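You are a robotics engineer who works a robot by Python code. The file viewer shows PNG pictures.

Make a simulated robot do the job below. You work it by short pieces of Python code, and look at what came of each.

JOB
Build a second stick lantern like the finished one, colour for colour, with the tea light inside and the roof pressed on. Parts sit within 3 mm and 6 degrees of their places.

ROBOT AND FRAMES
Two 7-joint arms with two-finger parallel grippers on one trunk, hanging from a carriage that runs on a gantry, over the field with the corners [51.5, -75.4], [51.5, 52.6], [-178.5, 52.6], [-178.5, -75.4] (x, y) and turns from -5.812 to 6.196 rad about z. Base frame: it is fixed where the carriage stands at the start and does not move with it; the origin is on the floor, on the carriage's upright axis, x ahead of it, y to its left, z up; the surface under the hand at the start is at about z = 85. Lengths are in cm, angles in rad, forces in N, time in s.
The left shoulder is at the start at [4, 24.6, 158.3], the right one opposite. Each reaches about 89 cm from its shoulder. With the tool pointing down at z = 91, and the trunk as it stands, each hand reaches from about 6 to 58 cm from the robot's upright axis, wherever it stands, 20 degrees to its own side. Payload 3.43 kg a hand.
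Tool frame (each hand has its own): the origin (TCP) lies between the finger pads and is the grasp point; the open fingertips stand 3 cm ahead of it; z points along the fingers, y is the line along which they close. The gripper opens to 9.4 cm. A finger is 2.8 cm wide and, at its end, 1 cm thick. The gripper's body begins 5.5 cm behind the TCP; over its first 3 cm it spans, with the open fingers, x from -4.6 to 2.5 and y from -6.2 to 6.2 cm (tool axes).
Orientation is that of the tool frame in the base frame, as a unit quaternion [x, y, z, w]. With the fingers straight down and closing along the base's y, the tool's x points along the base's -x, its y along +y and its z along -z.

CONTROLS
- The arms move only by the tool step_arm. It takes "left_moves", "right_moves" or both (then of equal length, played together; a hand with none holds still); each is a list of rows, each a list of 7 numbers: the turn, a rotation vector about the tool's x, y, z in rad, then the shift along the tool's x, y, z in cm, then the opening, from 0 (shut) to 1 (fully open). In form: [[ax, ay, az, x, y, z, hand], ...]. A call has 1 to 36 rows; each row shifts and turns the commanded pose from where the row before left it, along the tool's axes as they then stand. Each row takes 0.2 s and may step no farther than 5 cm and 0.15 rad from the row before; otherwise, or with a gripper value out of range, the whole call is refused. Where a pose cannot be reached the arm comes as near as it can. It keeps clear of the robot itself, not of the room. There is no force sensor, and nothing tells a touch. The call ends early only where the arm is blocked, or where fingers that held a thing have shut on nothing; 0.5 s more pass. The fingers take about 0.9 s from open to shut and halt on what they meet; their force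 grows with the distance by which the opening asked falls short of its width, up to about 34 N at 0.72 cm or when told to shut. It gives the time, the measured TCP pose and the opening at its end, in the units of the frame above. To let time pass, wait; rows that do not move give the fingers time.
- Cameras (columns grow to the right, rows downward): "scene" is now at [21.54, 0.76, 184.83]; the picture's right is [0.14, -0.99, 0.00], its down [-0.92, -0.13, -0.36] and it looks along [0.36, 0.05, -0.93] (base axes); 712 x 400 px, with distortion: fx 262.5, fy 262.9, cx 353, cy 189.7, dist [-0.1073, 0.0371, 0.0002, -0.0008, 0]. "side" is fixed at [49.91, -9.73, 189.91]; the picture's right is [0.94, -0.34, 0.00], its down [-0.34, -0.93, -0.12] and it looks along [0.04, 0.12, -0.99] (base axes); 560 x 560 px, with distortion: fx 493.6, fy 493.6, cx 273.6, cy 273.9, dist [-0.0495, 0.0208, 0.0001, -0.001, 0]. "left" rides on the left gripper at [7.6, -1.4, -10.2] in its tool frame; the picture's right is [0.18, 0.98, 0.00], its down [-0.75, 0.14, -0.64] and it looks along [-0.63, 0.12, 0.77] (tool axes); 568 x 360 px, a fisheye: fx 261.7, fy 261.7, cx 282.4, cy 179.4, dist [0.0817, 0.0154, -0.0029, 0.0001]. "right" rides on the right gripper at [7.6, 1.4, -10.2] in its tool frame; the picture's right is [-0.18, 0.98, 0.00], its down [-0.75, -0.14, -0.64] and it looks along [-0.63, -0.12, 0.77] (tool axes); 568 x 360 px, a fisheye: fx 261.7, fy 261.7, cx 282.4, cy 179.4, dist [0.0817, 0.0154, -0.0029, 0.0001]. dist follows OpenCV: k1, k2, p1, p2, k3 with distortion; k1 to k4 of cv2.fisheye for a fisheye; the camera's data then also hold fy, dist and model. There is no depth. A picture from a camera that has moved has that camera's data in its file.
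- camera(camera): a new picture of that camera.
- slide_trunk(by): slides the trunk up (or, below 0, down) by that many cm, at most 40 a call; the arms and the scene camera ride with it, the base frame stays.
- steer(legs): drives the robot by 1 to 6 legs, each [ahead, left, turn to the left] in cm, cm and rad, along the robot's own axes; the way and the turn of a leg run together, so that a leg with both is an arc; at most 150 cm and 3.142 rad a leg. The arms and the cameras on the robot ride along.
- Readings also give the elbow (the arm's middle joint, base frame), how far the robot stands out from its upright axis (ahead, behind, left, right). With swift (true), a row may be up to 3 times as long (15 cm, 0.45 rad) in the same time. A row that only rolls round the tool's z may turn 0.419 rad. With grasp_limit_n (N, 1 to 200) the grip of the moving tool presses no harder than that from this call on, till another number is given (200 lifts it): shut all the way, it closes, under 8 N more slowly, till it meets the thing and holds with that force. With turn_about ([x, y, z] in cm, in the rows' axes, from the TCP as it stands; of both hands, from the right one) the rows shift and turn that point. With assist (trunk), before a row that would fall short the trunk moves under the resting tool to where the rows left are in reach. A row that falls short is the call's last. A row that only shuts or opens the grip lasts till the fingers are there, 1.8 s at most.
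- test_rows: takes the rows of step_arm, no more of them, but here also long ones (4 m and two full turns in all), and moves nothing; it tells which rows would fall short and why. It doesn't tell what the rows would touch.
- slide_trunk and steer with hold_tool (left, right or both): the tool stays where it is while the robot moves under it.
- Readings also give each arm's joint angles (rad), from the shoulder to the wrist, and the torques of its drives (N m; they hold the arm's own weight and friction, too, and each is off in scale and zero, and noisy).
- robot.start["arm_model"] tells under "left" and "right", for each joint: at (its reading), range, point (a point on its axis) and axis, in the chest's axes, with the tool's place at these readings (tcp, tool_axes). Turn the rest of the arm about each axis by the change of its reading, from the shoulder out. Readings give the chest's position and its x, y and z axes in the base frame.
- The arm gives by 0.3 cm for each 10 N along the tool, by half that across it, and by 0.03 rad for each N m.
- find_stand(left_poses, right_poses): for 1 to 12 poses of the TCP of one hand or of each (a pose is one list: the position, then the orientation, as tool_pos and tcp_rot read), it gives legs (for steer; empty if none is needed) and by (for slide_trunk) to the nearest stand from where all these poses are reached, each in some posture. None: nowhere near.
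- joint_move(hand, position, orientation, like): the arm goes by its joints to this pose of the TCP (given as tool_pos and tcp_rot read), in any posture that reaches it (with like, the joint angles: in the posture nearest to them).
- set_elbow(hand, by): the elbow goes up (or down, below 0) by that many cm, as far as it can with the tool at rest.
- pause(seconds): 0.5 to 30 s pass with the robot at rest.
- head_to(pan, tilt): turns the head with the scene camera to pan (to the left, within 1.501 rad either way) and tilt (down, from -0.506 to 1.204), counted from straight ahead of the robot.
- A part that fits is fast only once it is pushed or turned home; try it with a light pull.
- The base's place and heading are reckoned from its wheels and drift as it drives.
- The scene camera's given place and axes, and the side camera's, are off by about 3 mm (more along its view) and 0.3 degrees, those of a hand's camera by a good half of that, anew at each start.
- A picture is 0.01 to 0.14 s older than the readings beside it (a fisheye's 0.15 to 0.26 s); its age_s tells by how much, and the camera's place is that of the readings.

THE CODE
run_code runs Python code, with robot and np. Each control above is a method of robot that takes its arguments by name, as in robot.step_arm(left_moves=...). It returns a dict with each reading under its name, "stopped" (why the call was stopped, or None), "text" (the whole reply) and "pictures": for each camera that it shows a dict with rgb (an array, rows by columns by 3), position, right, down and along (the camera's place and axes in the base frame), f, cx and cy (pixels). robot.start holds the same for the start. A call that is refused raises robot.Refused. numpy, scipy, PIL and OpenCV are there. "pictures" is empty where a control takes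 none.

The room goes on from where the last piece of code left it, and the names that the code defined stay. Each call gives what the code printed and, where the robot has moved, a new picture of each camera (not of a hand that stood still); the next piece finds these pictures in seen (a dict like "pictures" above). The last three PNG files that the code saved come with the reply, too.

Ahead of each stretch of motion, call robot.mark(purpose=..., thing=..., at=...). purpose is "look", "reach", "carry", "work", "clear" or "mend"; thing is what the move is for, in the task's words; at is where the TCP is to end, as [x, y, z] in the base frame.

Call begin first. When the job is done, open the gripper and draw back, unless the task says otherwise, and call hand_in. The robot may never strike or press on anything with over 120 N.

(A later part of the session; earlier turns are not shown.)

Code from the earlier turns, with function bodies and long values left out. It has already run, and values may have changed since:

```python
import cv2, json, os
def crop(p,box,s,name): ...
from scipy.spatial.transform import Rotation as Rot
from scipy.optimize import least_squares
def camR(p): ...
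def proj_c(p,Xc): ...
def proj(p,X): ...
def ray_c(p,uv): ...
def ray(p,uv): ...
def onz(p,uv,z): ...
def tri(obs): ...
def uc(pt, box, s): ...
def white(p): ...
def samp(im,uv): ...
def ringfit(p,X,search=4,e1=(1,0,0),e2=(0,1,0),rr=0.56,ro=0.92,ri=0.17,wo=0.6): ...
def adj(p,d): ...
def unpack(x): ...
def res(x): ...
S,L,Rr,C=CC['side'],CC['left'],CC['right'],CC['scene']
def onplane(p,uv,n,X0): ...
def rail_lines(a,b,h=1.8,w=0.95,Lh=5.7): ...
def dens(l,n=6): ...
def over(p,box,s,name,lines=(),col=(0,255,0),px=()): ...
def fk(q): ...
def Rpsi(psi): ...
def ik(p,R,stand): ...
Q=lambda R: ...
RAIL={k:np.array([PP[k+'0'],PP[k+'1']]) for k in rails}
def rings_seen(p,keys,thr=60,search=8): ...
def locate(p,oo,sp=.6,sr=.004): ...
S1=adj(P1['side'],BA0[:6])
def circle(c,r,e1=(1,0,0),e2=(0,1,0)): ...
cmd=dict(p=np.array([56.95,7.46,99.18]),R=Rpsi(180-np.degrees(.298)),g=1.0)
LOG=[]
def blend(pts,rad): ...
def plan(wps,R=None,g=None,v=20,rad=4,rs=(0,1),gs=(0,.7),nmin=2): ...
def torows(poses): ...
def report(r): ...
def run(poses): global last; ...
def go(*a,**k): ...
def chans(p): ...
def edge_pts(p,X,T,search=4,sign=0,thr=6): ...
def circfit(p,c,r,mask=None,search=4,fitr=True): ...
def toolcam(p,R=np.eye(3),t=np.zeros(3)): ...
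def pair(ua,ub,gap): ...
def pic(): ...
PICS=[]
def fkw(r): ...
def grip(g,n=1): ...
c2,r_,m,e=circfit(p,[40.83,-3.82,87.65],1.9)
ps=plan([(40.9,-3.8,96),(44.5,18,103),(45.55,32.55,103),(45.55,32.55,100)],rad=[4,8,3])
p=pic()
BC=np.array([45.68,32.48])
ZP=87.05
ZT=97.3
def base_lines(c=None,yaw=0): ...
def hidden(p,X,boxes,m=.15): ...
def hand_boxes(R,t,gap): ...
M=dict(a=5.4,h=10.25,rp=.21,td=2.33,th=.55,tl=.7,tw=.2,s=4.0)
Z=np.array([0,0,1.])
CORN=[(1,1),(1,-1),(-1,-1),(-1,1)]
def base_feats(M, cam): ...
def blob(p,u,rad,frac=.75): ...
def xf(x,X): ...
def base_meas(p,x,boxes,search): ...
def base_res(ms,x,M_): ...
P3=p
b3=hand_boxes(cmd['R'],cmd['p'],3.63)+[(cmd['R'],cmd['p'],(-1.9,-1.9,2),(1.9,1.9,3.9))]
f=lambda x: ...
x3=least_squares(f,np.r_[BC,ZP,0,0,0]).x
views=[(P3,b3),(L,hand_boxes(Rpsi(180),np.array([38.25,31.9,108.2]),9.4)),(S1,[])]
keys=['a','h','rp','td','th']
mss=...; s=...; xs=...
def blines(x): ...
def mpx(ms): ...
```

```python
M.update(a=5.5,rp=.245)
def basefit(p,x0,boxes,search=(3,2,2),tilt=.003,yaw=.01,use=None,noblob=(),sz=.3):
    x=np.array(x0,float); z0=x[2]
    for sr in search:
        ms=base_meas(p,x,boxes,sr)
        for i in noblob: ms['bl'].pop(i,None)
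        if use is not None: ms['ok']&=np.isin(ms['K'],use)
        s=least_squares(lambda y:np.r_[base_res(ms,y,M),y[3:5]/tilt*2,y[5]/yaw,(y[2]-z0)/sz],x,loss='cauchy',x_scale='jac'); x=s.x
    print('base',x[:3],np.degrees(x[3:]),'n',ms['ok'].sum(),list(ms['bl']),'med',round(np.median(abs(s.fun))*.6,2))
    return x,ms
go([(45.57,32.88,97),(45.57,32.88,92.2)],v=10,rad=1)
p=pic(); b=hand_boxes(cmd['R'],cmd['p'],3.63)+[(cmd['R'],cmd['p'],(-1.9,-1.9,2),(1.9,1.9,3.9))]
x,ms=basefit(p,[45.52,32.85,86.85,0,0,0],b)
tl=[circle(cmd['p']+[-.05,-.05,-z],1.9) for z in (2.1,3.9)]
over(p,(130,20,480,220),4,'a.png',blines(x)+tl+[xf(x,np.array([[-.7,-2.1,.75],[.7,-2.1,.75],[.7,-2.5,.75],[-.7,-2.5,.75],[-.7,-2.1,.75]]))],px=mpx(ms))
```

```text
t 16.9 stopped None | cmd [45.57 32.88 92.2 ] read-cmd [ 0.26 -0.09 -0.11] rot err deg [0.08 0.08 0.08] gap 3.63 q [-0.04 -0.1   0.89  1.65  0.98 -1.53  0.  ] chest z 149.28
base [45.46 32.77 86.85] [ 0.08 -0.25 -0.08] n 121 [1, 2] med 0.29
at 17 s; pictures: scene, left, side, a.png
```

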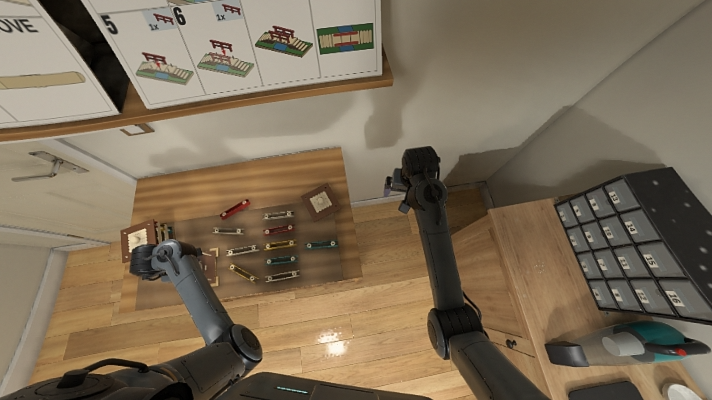

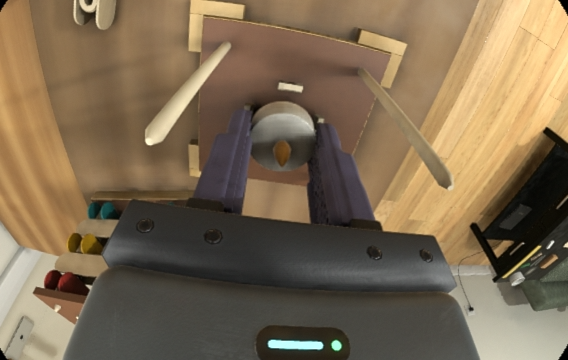

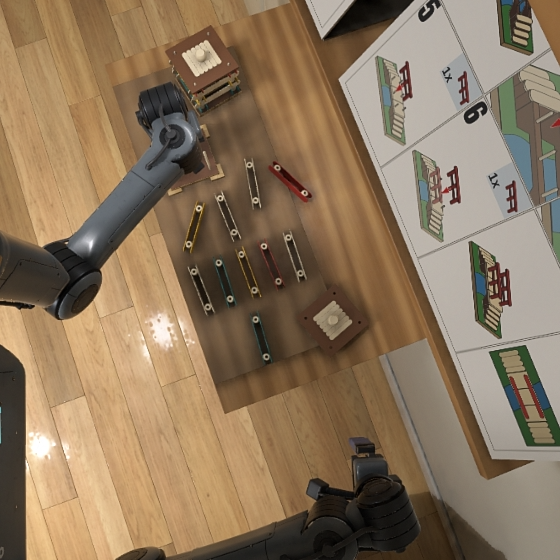

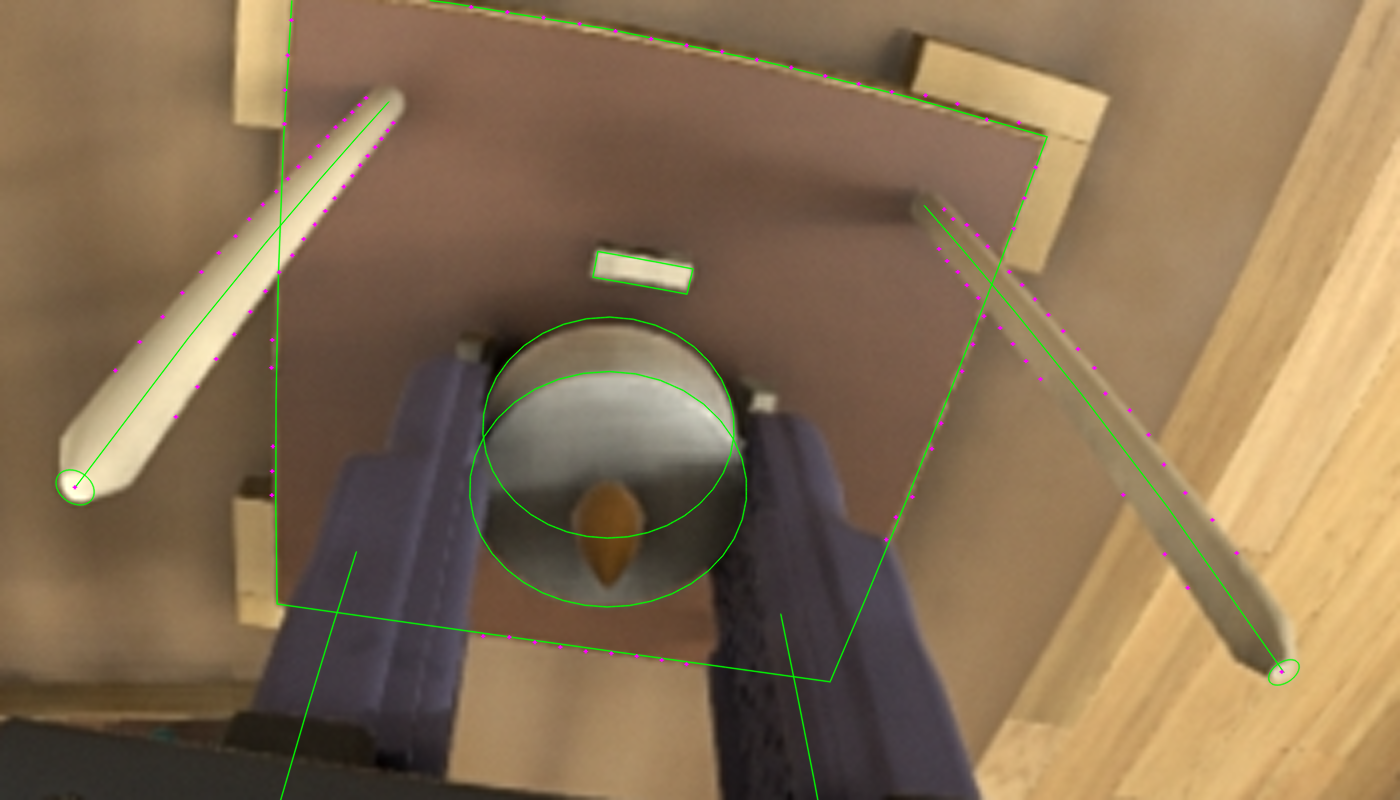

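```python
f=lambda y:(proj(S,np.array([38.3,31.9,108.15])+np.array([[y[0],y[1],y[2]],[y[0],-y[1],y[2]],[y[0],-y[1],y[3]]]))-[uc(q,(40,30),7) for q in [(668,430),(715,542),(745,607)]]).ravel()
s=least_squares(f,[4.6,1.5,9,6]); print('box x,w,ztop,zbottom',s.x,s.fun)
go([(45.52,32.75,91.7),(45.52,32.75,90.78)],v=3,rad=.3,nmin=3)
p=pic(); b=hand_boxes(cmd['R'],cmd['p'],3.63)+[(cmd['R'],cmd['p'],(-1.9,-1.9,2),(1.9,1.9,3.9))]
x,ms=basefit(p,x,b)
d=np.abs(p['rgb'][100:172,255:312].astype(float)-PICS[-2]['rgb'][100:172,255:312]).mean(); print(d)
def flame(p):
    w=p['rgb'][125:185,262:305].astype(float); m=(w[...,0]>1.9*w[...,2]+10); yy,xx=np.nonzero(m); return np.array([xx.mean()+262,yy.mean()+125])
print(flame(p),flame(PICS[-2]))
if np.linalg.norm(flame(p)-flame(PICS[-2]))<2.5 and abs(x[2]-86.85)<.15:
    robot.mark(purpose="clear",thing="tea light",at=[45.5,32.75,102])
    run(grip(.5))
    p=pic(); crop(p,(220,70,360,200),7,'a.png')
```

```text
box x,w,ztop,zbottom [4.64 1.46 9.12 5.95] [ 0.39 -0.14 -0.61  0.26  0.23 -0.13]
t 18.5 stopped None | cmd [45.52 32.75 90.78] read-cmd [ 0.09 -0.1  -0.02] rot err deg [0.08 0.08 0.08] gap 3.63 q [ 0.   -0.13  0.95  1.62  0.94 -1.47 -0.02] chest z 149.28
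base [45.43 32.77 86.77] [ 0.17 -0.28 -0.33] n 116 [1, 2] med 0.34
8.146198830409357
[281.69 152.57] [281.83 153.22]
t 19.3 stopped None | cmd [45.52 32.75 90.78] read-cmd [ 0.1  -0.09 -0.01] rot err deg [0.   0.   0.08] gap 4.73 q [ 0.   -0.13  0.95  1.62  0.94 -1.47 -0.02] chest z 149.28
at 19 s; pictures: scene, left, side, a.png
```

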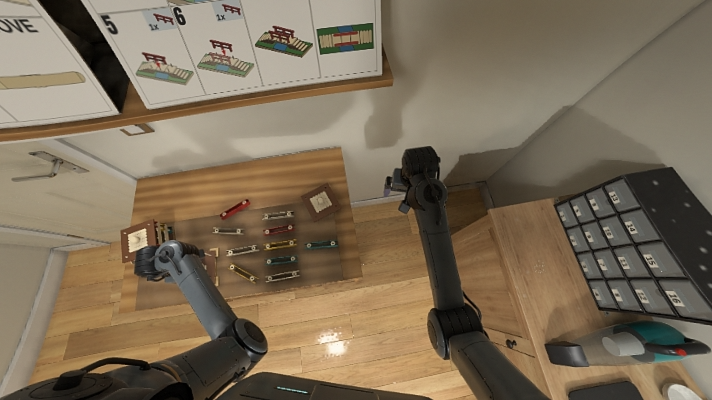

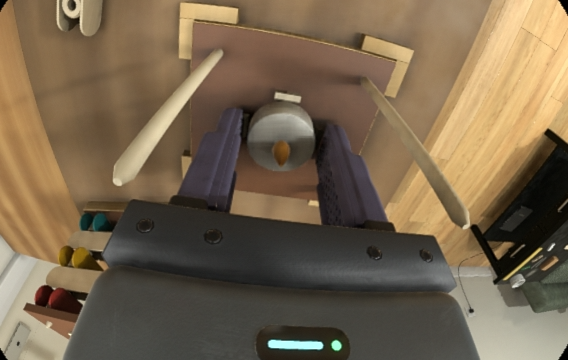

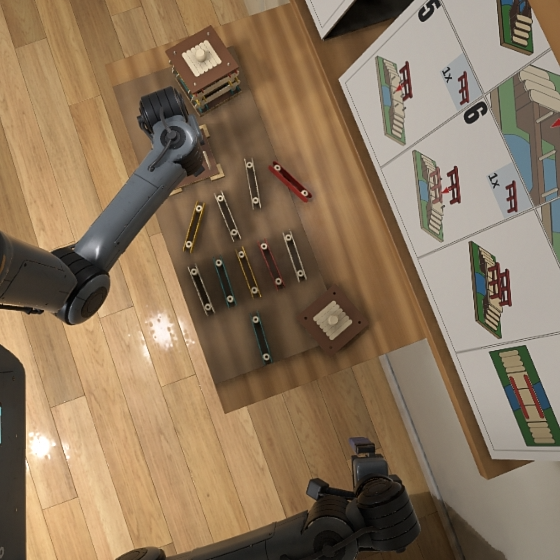

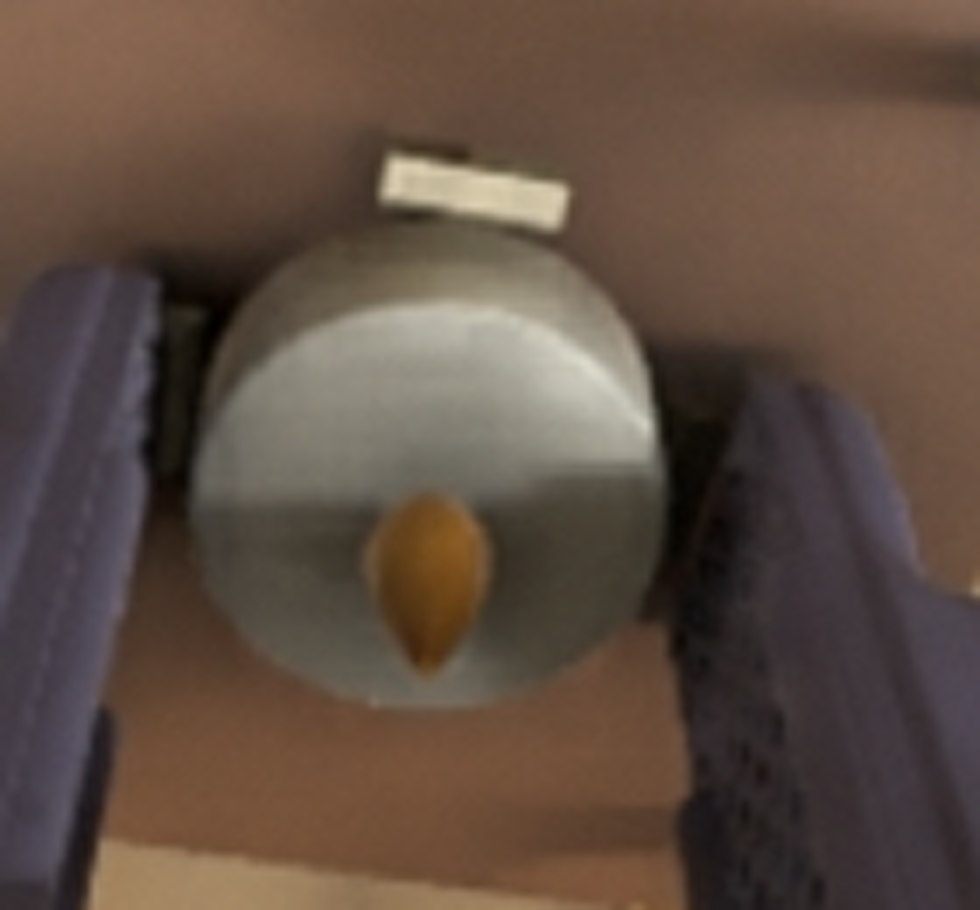

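```python
OFF=np.array([-.17,.29,0])
def rail_pose(k):
    a,b=RAIL[k]; e=b-a; return (a+b)/2+OFF, np.degrees(np.arctan2(e[1],e[0]))%360
RM=dict(ri=.31,ro=.7,s=4.0)
def rail_feats(RM):   # rail coordinates as the tool's: x along it, z down, origin on its top
    X=[];T=[];K=[]
    for i,sx in enumerate((1,-1)):
        for a in np.radians(np.arange(0,360,15)):
            X.append([RM['s']*sx+RM['ri']*np.cos(a),RM['ri']*np.sin(a),0]);T.append([-np.sin(a),np.cos(a),0]);K.append(i)
        for a in np.radians(np.r_[-60:61:10,120:241:10]):
            X.append([RM['s']*sx+RM['ro']*np.cos(a),RM['ro']*np.sin(a),0]);T.append([np.sin(a),-np.cos(a),0]);K.append(i)
    return np.array(X),np.array(T),np.array(K)
def railfit(p,c,R,boxes,coarse=8,tilt=.003,sz=.3,fitr=True):
    c=np.array(c,float); x=np.zeros(8); x[6:]=RM['ri'],RM['ro']
    W=lambda x,X:(X@Rot.from_rotvec(x[3:6]).as_matrix().T+x[:3])@R.T+c
    pri=lambda y:np.r_[y[3:5]/tilt,y[2]/sz,(y[6]-RM['ri'])/.01,(y[7]-RM['ro'])/.01]
    Cn=np.array([[4.,0,0],[-4,0,0]])
    if coarse:
        U=[ringfit(p,q,coarse,R[:,0],R[:,1],rr=.52,ro=.88) for q in W(x,Cn)]; print('ring scores',[round(u[1]) for u in U],end=' ')
        x=least_squares(lambda y:np.r_[(proj(p,W(y,Cn))-[u[0] for u in U]).ravel(),pri(y)],x).x
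    for sr in (3,2,2):
        X,T,K=rail_feats(dict(RM,ri=x[6],ro=x[7])); Xw=W(x,X)
        e,n,ok=edge_pts(p,Xw,W(x,X+T)-Xw,sr,sign=1,thr=5); ok&=~hidden(p,Xw,boxes,m=.03)
        s=least_squares(lambda y:np.r_[((proj(p,W(y,rail_feats(dict(RM,ri=y[6],ro=y[7]))[0]))-e)*n).sum(1)[ok]/.5,pri(y)],x,loss='cauchy',x_scale='jac'); x=s.x
    cw=W(x,np.zeros((1,3)))[0]; Rw=R@Rot.from_rotvec(x[3:6]).as_matrix()
    print('rail',cw,'d',x[:3],np.degrees(x[3:6]),'r',np.round(x[6:],3),'n',[int((ok&(K==i)).sum()) for i in(0,1)],'med',round(np.median(abs(s.fun))*.5,2))
    return cw,Rw,e[ok]
def rlines(c,R):
    t=np.linspace(-np.pi/2,np.pi/2,12); r=.9
    prof=np.r_[np.c_[4.8+r*np.cos(t),r+r*np.sin(t)],np.c_[-4.8-r*np.cos(t),r-r*np.sin(t)]]; prof=np.r_[prof,prof[:1]]
    out=[np.c_[prof[:,0],0*prof[:,0]+s*.86,prof[:,1]] for s in(1,-1)]+[circle((4*s,0,0),r) for s in(1,-1) for r in(.31,.7)]
    return [l@R.T+c for l in out]
def psi_of(R): return np.degrees(np.arctan2(R[1,0],R[0,0]))%360
c,psi=rail_pose('T1'); R=Rpsi(psi); g=c+1.0*R[:,0]
robot.mark(purpose="reach",thing="first teal rail",at=[float(g[0]),float(g[1]),89.8])
go([(45.52,32.75,102.5),(45.2,22,102),(g[0],g[1],96),(g[0],g[1],92.1)],R=R,g=.38,rad=[2.5,5,4],rs=(.3,.9),gs=(.1,.5))
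p=pic(); cw,Rw,e=railfit(p,c,R,hand_boxes(cmd['R'],cmd['p'],3.55))
over(p,(200,10,380,225),5,'a.png',rlines(cw,Rw),px=e)
```

```text
t 22.5 stopped None | cmd [44.19  3.79 92.1 ] read-cmd [ 0.03  0.08 -0.14] rot err deg [-0.08  0.08 -0.22] gap 3.57 q [-0.38 -0.05 -0.14  1.88  0.99 -1.46  0.96] chest z 149.32
ring scores [88, 117] rail [44.29  4.72 87.37] d [ 0.07 -0.07  0.26] [ 0.02  0.   -0.01] r [0.29 0.66] n [50, 50] med 0.22
at 23 s; pictures: scene, left, side, a.png
```

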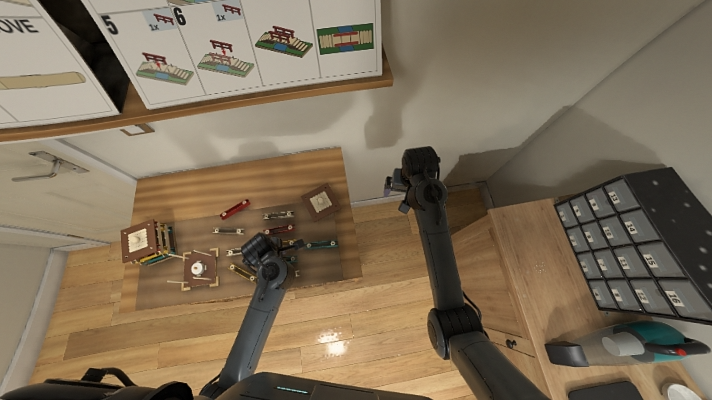

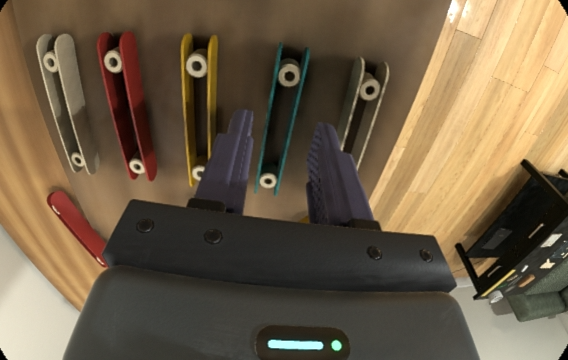

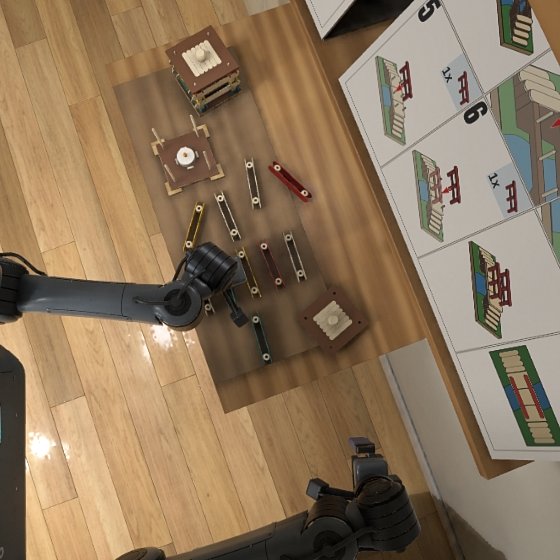

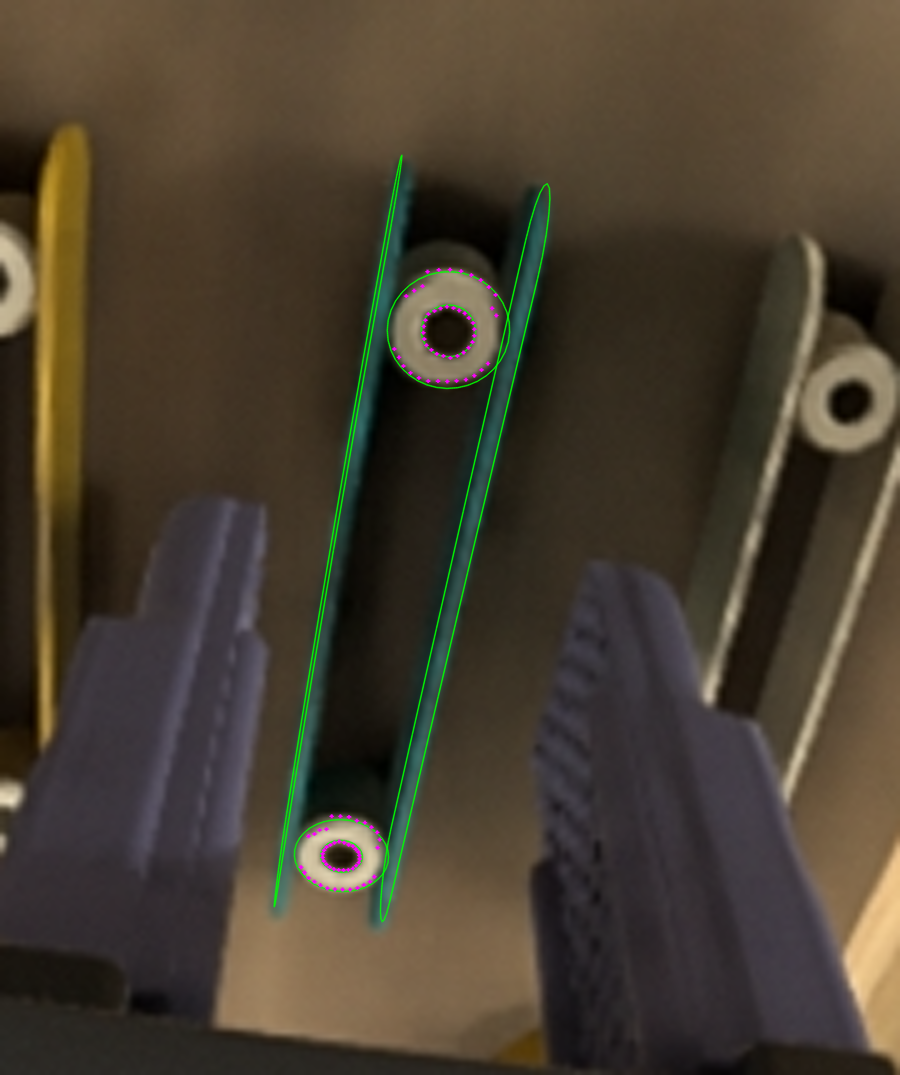

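```python
oo=rings_seen(p,['W1','T1','Y2','R1','W4'],thr=60,search=8); q=locate(p,oo)
RM=dict(ri=.29,ro=.63,s=4.0)
def rail_feats(RM):
    X=[];T=[];K=[]
    for i,sx in enumerate((1,-1)):
        for a in np.radians(np.arange(0,360,10)):
            X.append([RM['s']*sx+RM['ri']*np.cos(a),RM['ri']*np.sin(a),0]);T.append([-np.sin(a),np.cos(a),0]);K.append(i)
        for a in np.radians(np.r_[120:241:10]):
            X.append([RM['s']*sx+RM['ro']*np.cos(a),RM['ro']*np.sin(a),0]);T.append([np.sin(a),-np.cos(a),0]);K.append(i)
    return np.array(X),np.array(T),np.array(K)
for k in ['W4','R1','Y2','T1']:
    c_,ps_=rail_pose(k); cw,Rw,e=railfit(p,c_,Rpsi(ps_),hand_boxes(cmd['R'],cmd['p'],3.55))
over(p,(260,40,320,100),12,'a.png',rlines(cw,Rw),px=e)
over(p,(20,20,240,200),5,'b.png',sum([rlines(*railfit(p,rail_pose(k)[0],Rpsi(rail_pose(k)[1]),[])[:2]) for k in('W4','R1')],[]))
```

```text
cam shift [ 0.09 -0.21  0.19] rot deg [-0.01 -0.05  0.29] res px [-0.23 -0.05  0.28  0.33  0.08  0.2  -0.73 -0.03  0.03 -0.07  0.38  0.01 -0.02 -0.01  0.21 -0.08 -0.22 -0.3 ]
ring scores [87, 109] rail [59.9   4.76 87.48] d [-0.   -0.11  0.15] [-0.01  0.    0.23] r [0.29 0.63] n [48, 49] med 0.11
ring scores [130, 138] rail [54.72  4.76 87.43] d [ 0.02 -0.11  0.19] [-0.    0.01  0.15] r [0.29 0.65] n [49, 49] med 0.1
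ring scores [122, 74] rail [49.38  4.63 87.79] d [ 0.16  0.04 -0.16] [-0.01 -0.   -0.47] r [0.29 0.64] n [49, 0] med 0.11
ring scores [88, 117] rail [44.3   4.73 87.38] d [ 0.06 -0.08  0.25] [0.   0.02 0.02] r [0.29 0.63] n [49, 49] med 0.18
ring scores [87, 109] rail [59.9   4.76 87.48] d [-0.   -0.11  0.15] [-0.01  0.    0.23] r [0.29 0.63] n [48, 49] med 0.11
ring scores [130, 138] rail [54.72  4.76 87.43] d [ 0.02 -0.11  0.19] [-0.    0.01  0.15] r [0.29 0.65] n [49, 49] med 0.1
at 23 s; pictures: a.png, b.png
```

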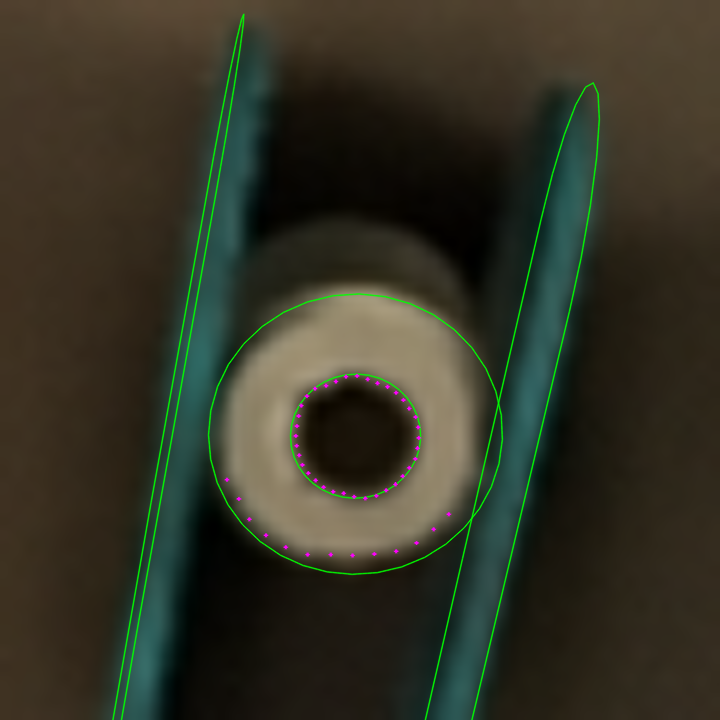

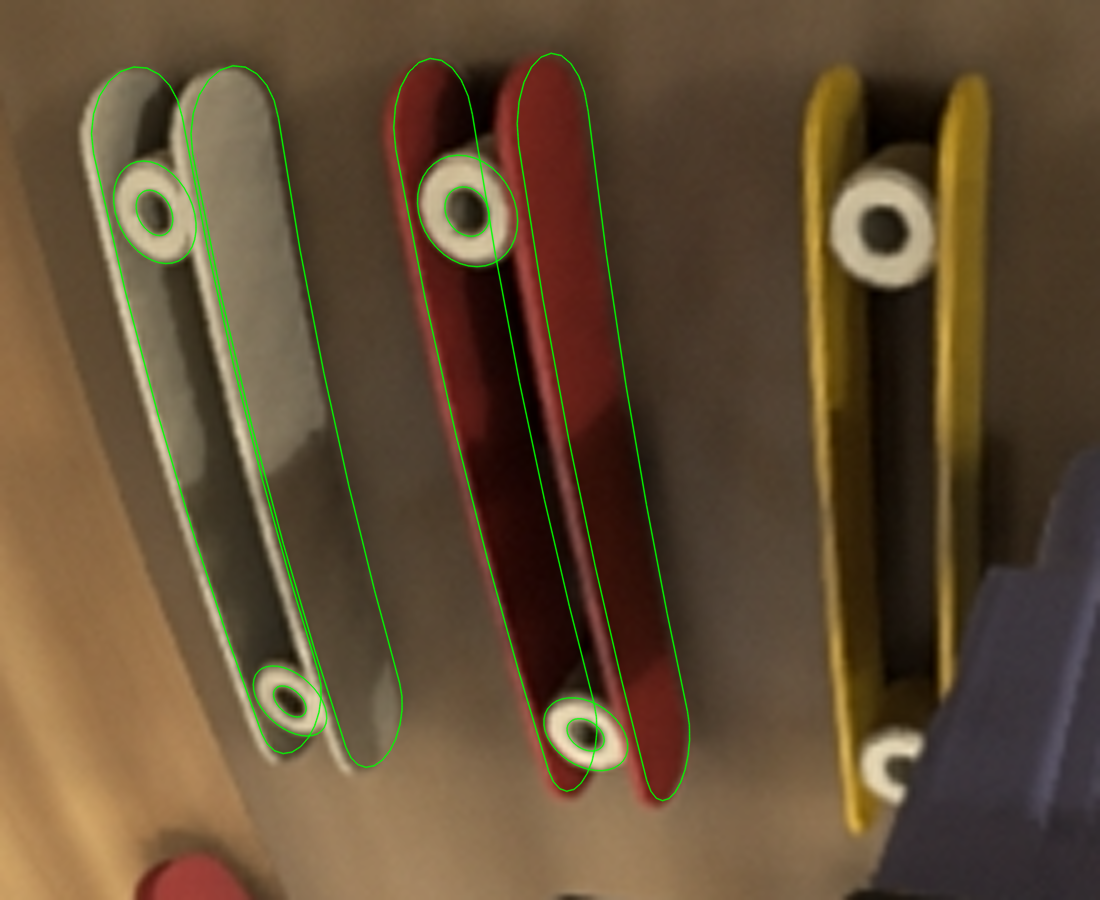

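```python
def rlines(c,R):
    t=np.linspace(-np.pi/2,np.pi/2,12); r=.93
    prof=np.r_[np.c_[4.77+r*np.cos(t),.8+r*np.sin(t)],np.c_[-4.77-r*np.cos(t),.8-r*np.sin(t)]]; prof=np.r_[prof,prof[:1]]
    out=[np.c_[prof[:,0],0*prof[:,0]+s*.84,prof[:,1]] for s in(1,-1)]+[circle((4*s,0,0),r) for s in(1,-1) for r in(.3,.63)]
    return [l@R.T+c for l in out]
def held_fit(p,c0):
    R,t=p['cmd']['R'],p['cmd']['p']
    cw,Rw,e=railfit(p,t+R@c0,R,hand_boxes(R,t,1.7),coarse=4)
    h=(cw-t)@R; Rh=R.T@Rw; print('held',h,np.degrees(Rot.from_matrix(Rh).as_rotvec()))
    return h,Rh,e
g=cw+1.0*Rw[:,0]
ps=plan([(g[0],g[1],89.7)],R=Rpsi(psi_of(Rw)),v=6,nmin=3); ps+=[(ps[-1][0],ps[-1][1],0.0)]
run(ps)
p=pic(); h,Rh,e=held_fit(p,[-1,0,2.3])
over(p,(200,10,380,225),5,'a.png',rlines(cmd['p']+cmd['R']@h,cmd['R']@Rh),px=e)
```

```text
t 25.4 stopped None | cmd [44.26  3.73 89.7 ] read-cmd [-0.07  0.06 -0.17] rot err deg [-0.08  0.08 -0.2 ] gap 1.65 q [-0.37 -0.17 -0.03  1.8   0.89 -1.36  0.92] chest z 149.32
ring scores [81, 44] rail [44.23  4.66 87.6 ] d [ 0.07  0.06 -0.2 ] [0.   0.   0.16] r [0.29 0.65] n [49, 23] med 0.18
held [-0.93  0.06  2.1 ] [0.   0.   0.16]
at 25 s; pictures: scene, left, side, a.png
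```

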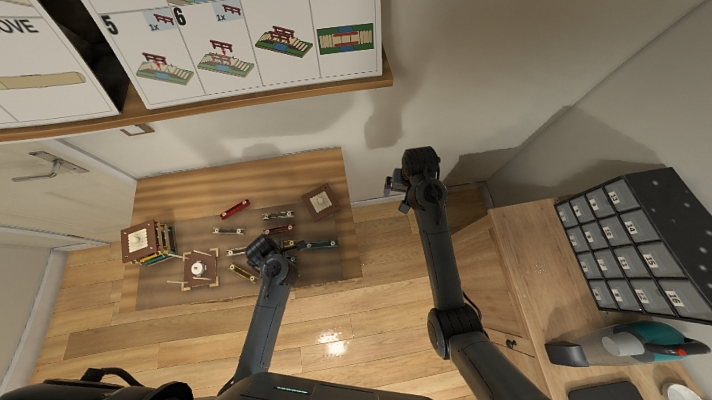

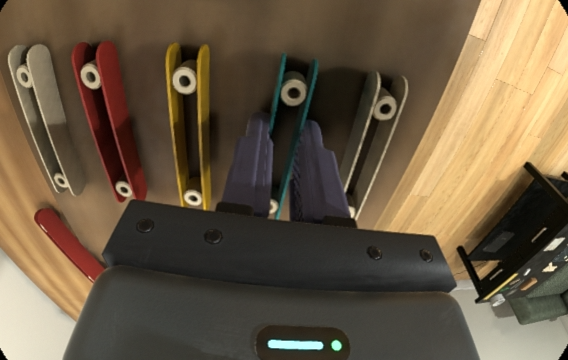

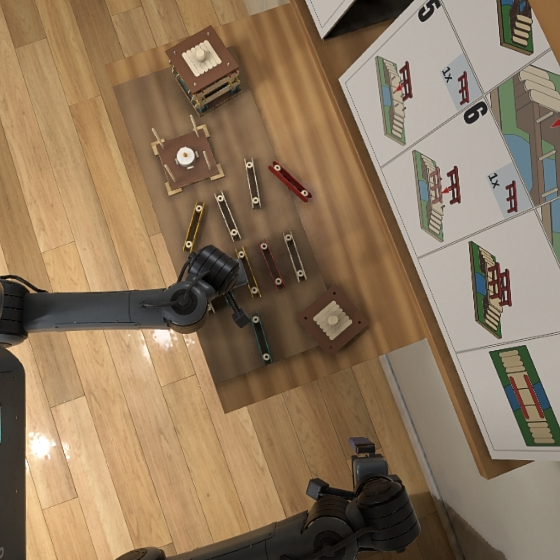

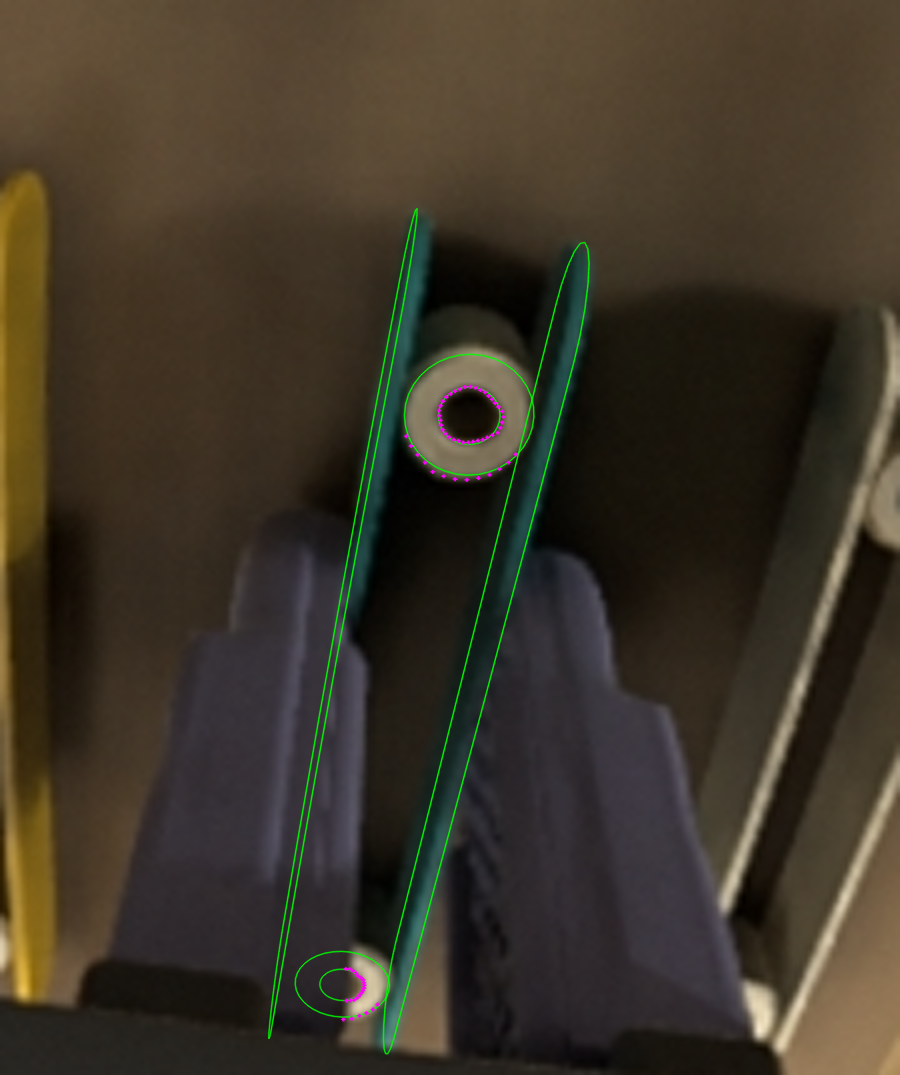

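```python
for k in ['W4','R1','Y2']:
    c_,ps_=rail_pose(k); railfit(p,c_-[0,0,.15],Rpsi(ps_),hand_boxes(cmd['R'],cmd['p'],1.7))
def holes(p,keys):
    out=[]
    for k in keys:
        c_,ps_=rail_pose(k); cw,Rw,e=railfit(p,c_-[0,0,.15],Rpsi(ps_),[])
        out+=[(k,0,proj(p,cw-4*Rw[:,0])[0]),(k,1,proj(p,cw+4*Rw[:,0])[0])]
    return out
q=locate(p,holes(p,['W4','R1','Y2']),sr=.02); print(np.degrees(Rot.from_matrix(camR(q)@camR(p).T).as_rotvec()))
q=locate(PICS[-2],holes(PICS[-2],['W4','R1','T1']),sr=.02); print(np.degrees(Rot.from_matrix(camR(q)@camR(PICS[-2]).T).as_rotvec()))
crop(p,(250,180,300,225),16,'a.png')
```

```text
ring scores [80, 103] rail [59.87  4.73 87.62] d [ 0.03 -0.08 -0.15] [-0.    0.    0.32] r [0.29 0.64] n [49, 48] med 0.1
ring scores [121, 127] rail [54.66  4.71 87.61] d [ 0.06 -0.05 -0.14] [-0.01  0.02  0.2 ] r [0.29 0.66] n [49, 39] med 0.1
ring scores [122, 129] rail [49.47  4.69 87.57] d [ 0.09 -0.05 -0.1 ] [-0.01  0.02 -0.05] r [0.28 0.67] n [49, 49] med 0.11
ring scores [80, 103] rail [59.87  4.73 87.62] d [ 0.03 -0.08 -0.15] [-0.    0.    0.32] r [0.29 0.64] n [49, 48] med 0.1
ring scores [121, 127] rail [54.67  4.71 87.6 ] d [ 0.06 -0.05 -0.14] [-0.    0.02  0.2 ] r [0.29 0.65] n [49, 49] med 0.1
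ring scores [122, 129] rail [49.47  4.69 87.57] d [ 0.09 -0.05 -0.1 ] [-0.01  0.02 -0.05] r [0.28 0.67] n [49, 49] med 0.11
cam shift [ 0.2  -0.15  0.18] rot deg [0.23 0.38 0.48] res px [ 0.16  0.24 -0.07 -0.2   0.17 -0.07 -0.02 -0.15 -0.12  0.01 -0.08  0.18]
[-0.32  0.56 -0.12]
ring scores [87, 109] rail [59.9   4.76 87.48] d [-0.   -0.11 -0.  ] [-0.01 -0.    0.22] r [0.29 0.63] n [48, 49] med 0.1
ring scores [131, 138] rail [54.72  4.76 87.42] d [ 0.02 -0.11  0.04] [-0.01  0.01  0.17] r [0.29 0.66] n [49, 49] med 0.11
ring scores [87, 117] rail [44.3   4.73 87.37] d [ 0.06 -0.08  0.1 ] [0.   0.02 0.03] r [0.29 0.63] n [49, 49] med 0.19
cam shift [ 0.23 -0.2   0.28] rot deg [0.07 0.39 0.44] res px [ 0.15  0.13 -0.15 -0.26  0.33  0.11 -0.04 -0.2   0.04  0.06 -0.26  0.12]
[-0.16  0.57 -0.09]
at 25 s; pictures: a.png
```

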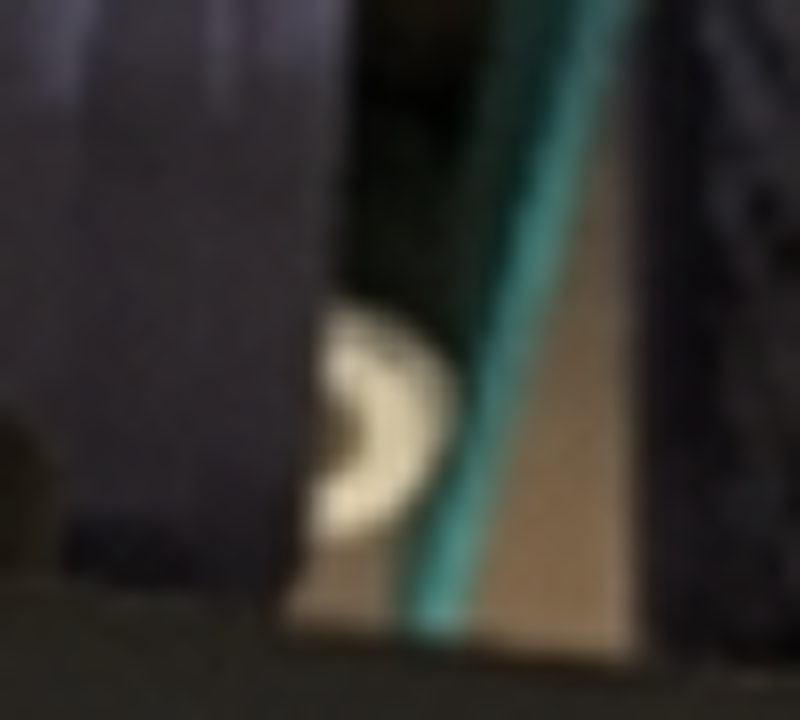

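```python
def hand_boxes(R,t,gap):
    g=gap/2; B=[(R,t,(-4.6,-4.9,-14),(2.5,4.9,-5.5))]
    for s in(1,-1):
        for z0,z1,w0,w in((-1.3,3,-.17,1.15),(-5.5,-1.3,-.17,1.7)):
            y=sorted((s*(g+w0),s*(g+w))); B.append((R,t,(-1.4,y[0],z0),(1.4,y[1],z1)))
    return B
XB={270:np.array([45.5,32.83,86.85,0,0,0])}
PLACED=[]   # (side, layer)
LH=1.87
SIDE={'far':(4,0),'near':(-4,0),'left':(0,4),'right':(0,-4)}
def scene_boxes(x):
    Rb=Rot.from_rotvec(x[3:6]).as_matrix(); B=[(Rb,x[:3],(-1.9,-1.9,0),(1.9,1.9,1.8)),(Rb,x[:3],(-.4,-.4,0),(.4,.4,3.6))]
    for sd,ly in PLACED:
        a,b=SIDE[sd]; hx,hy=(.85,5.6) if a else (5.6,.85)
        B.append((Rb,x[:3],(a-hx,b-hy,ly*LH),(a+hx,b+hy,(ly+1)*LH)))
    return B
def target(x,side,h,Rh,psi):
    c=xf(x,np.array([[*SIDE[side],M['h']]]))[0]
    R=Rpsi(psi+np.degrees(x[5])+np.degrees(Rot.from_matrix(Rh).as_rotvec()[2]))
    return c-R@(h+Rh@[0,0,1.75]),R      # TCP with the rail's bottom level with the post tips
def hover_fit(side,psi,h0,name='a.png',**kw):
    p=pic(); h,Rh,e=held_fit(p,h0); R,t=cmd['R'],cmd['p']
    cw=t+R@h; Rw=R@Rh
    rb=[(Rw,cw,(-5.7,.65,-.13),(5.7,.85,1.75)),(Rw,cw,(-5.7,-.85,-.13),(5.7,-.65,1.75))]+[(Rw,cw,(4*s-.65,-.65,0),(4*s+.65,.65,1.7)) for s in(1,-1)]
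    x,ms=basefit(p,XB[psi],hand_boxes(R,t,1.7)+rb+scene_boxes(XB[psi]),noblob=(4,5,6,7),**kw)
    g,Rg=target(x,side,h,Rh,psi); print('target',g,'minus cmd',g-t,'psi',round(psi_of(Rg),2),'now',round(psi_of(R),2))
    box=(225,0,455,215) if SIDE[side][0]*R[0,1]+SIDE[side][1]*R[1,1]<0 else (115,0,345,215)
    over(p,box,5,name,blines(x)+rlines(cw,Rw)[2:],px=list(e)+mpx(ms))
    return p,h,Rh,x,g,Rg
g,Rg=target(XB[270],'far',h,Rh,270)
robot.mark(purpose="carry",thing="first teal rail",at=[float(g[0]),float(g[1]),91.4])
a=cmd['p']
go([(a[0],a[1],96),(48.3,20,103.2),(g[0],g[1],103.2),(g[0],g[1],g[2]+.55)],R=Rg,rad=[3.5,6,1.5],rs=(.15,.8))
p,h,Rh,x,g,Rg=hover_fit('far',270,h)
```

```text
t 28.2 stopped None | cmd [ 49.56  31.9  101.78] read-cmd [ 0.11 -0.09 -0.11] rot err deg [-0.08  0.24 -0.  ] gap 1.65 q [-0.25  0.21  0.52  1.84  1.1  -1.91  0.32] chest z 149.33
ring scores [111, 57] rail [49.51 32.85 99.66] d [-0.02 -0.01  0.01] [-0.01  0.01  0.12] r [0.3  0.65] n [49, 22] med 0.21
held [-0.95  0.05  2.11] [-0.01  0.01  0.12]
base [45.5  32.76 86.82] [ 0.02 -0.64 -0.09] n 138 [2, 3] med 0.3
target [ 49.44  31.8  101.26] minus cmd [-0.13 -0.1  -0.52] psi 270.03 now 270.16
at 28 s; pictures: scene, left, side, a.png
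```

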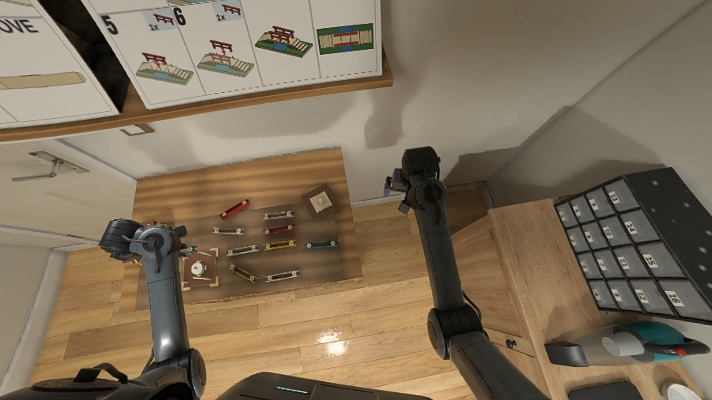

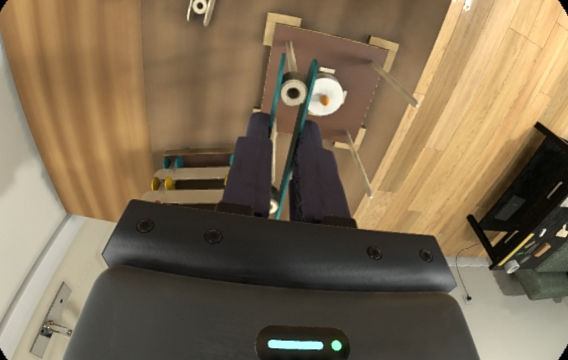

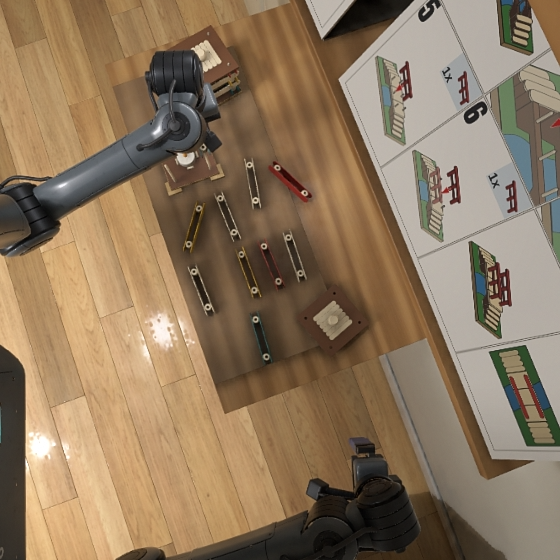

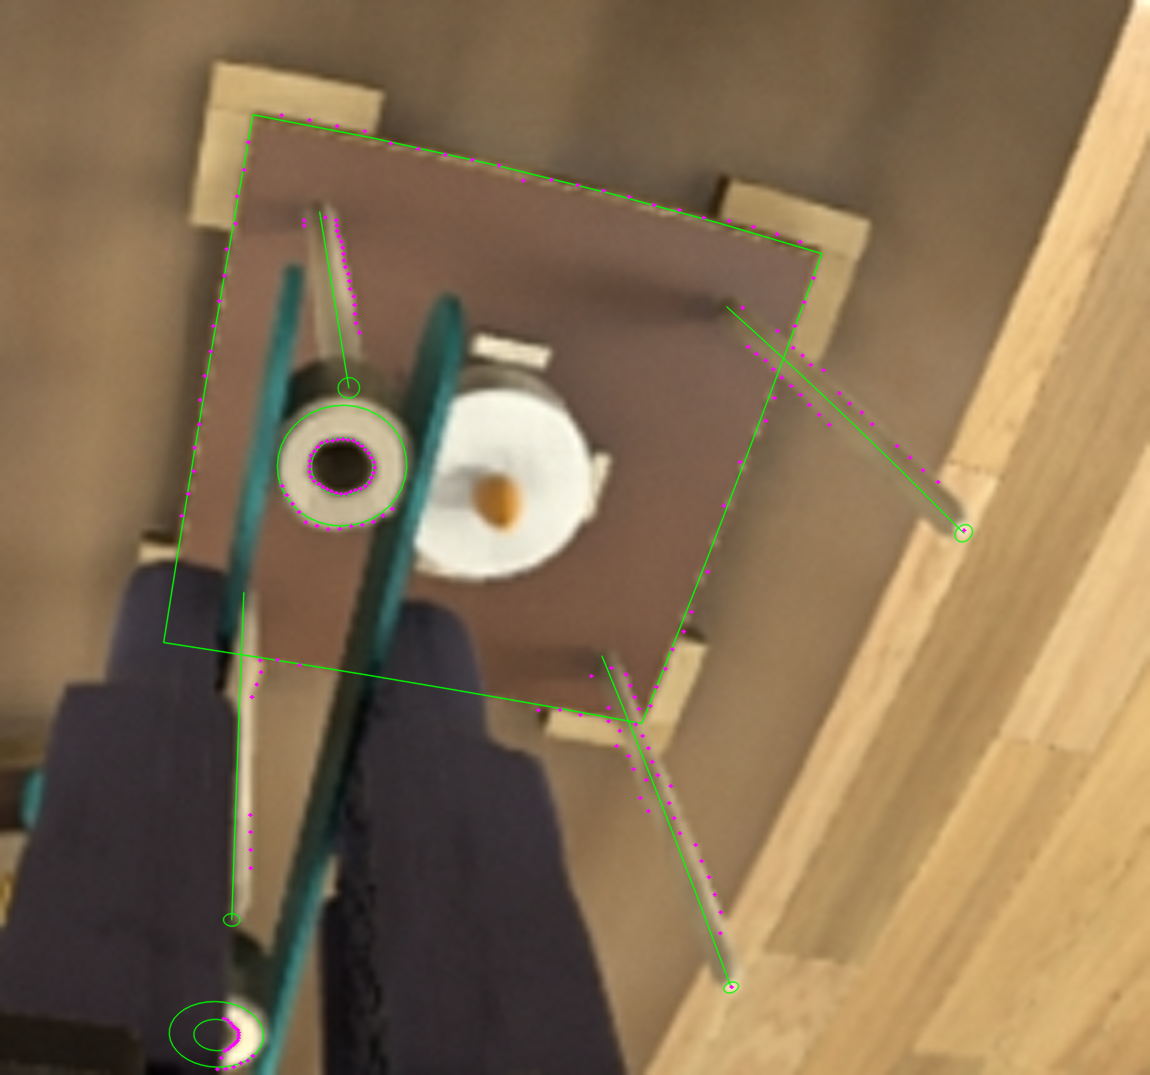

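```python
XB[270]=x.copy()
go([g+[0,0,.15]],R=Rg,v=3,nmin=2)
p,h,Rh,x,g,Rg=hover_fit('far',270,h)
for c_,r in LOG[-5:]:
    a,b=fkw(r); print(a-c_['p'],np.degrees(Rot.from_matrix(b@c_['R'].T).as_rotvec()))
```

```text
t 28.9 stopped None | cmd [ 49.44  31.8  101.41] read-cmd [ 0.3   0.13 -0.12] rot err deg [-0.08  0.24  0.13] gap 1.65 q [-0.24  0.2   0.52  1.84  1.1  -1.9   0.31] chest z 149.33
ring scores [113, 59] rail [49.39 32.74 99.3 ] d [ 0.    0.   -0.01] [-0.01  0.01  0.12] r [0.3  0.65] n [49, 22] med 0.21
held [-0.94  0.05  2.11] [-0.01  0.01  0.12]
base [45.39 32.68 86.7 ] [ 0.01 -0.43 -0.29] n 133 [2, 3] med 0.3
target [ 49.36  31.71 101.11] minus cmd [-0.08 -0.09 -0.29] psi 269.83 now 270.03
[0.1  0.02 0.02] [-0.04  0.11 -0.  ]
[ 0.18  0.07 -0.05] [-0.2   0.04 -0.12]
[ 0.1   0.17 -0.15] [-0.04  0.16 -0.07]
[ 0.24 -0.03 -0.2 ] [-0.08  0.23 -0.04]
[ 0.28 -0.03 -0.08] [-0.13  0.21  0.07]
at 29 s; pictures: scene, side, a.png
```

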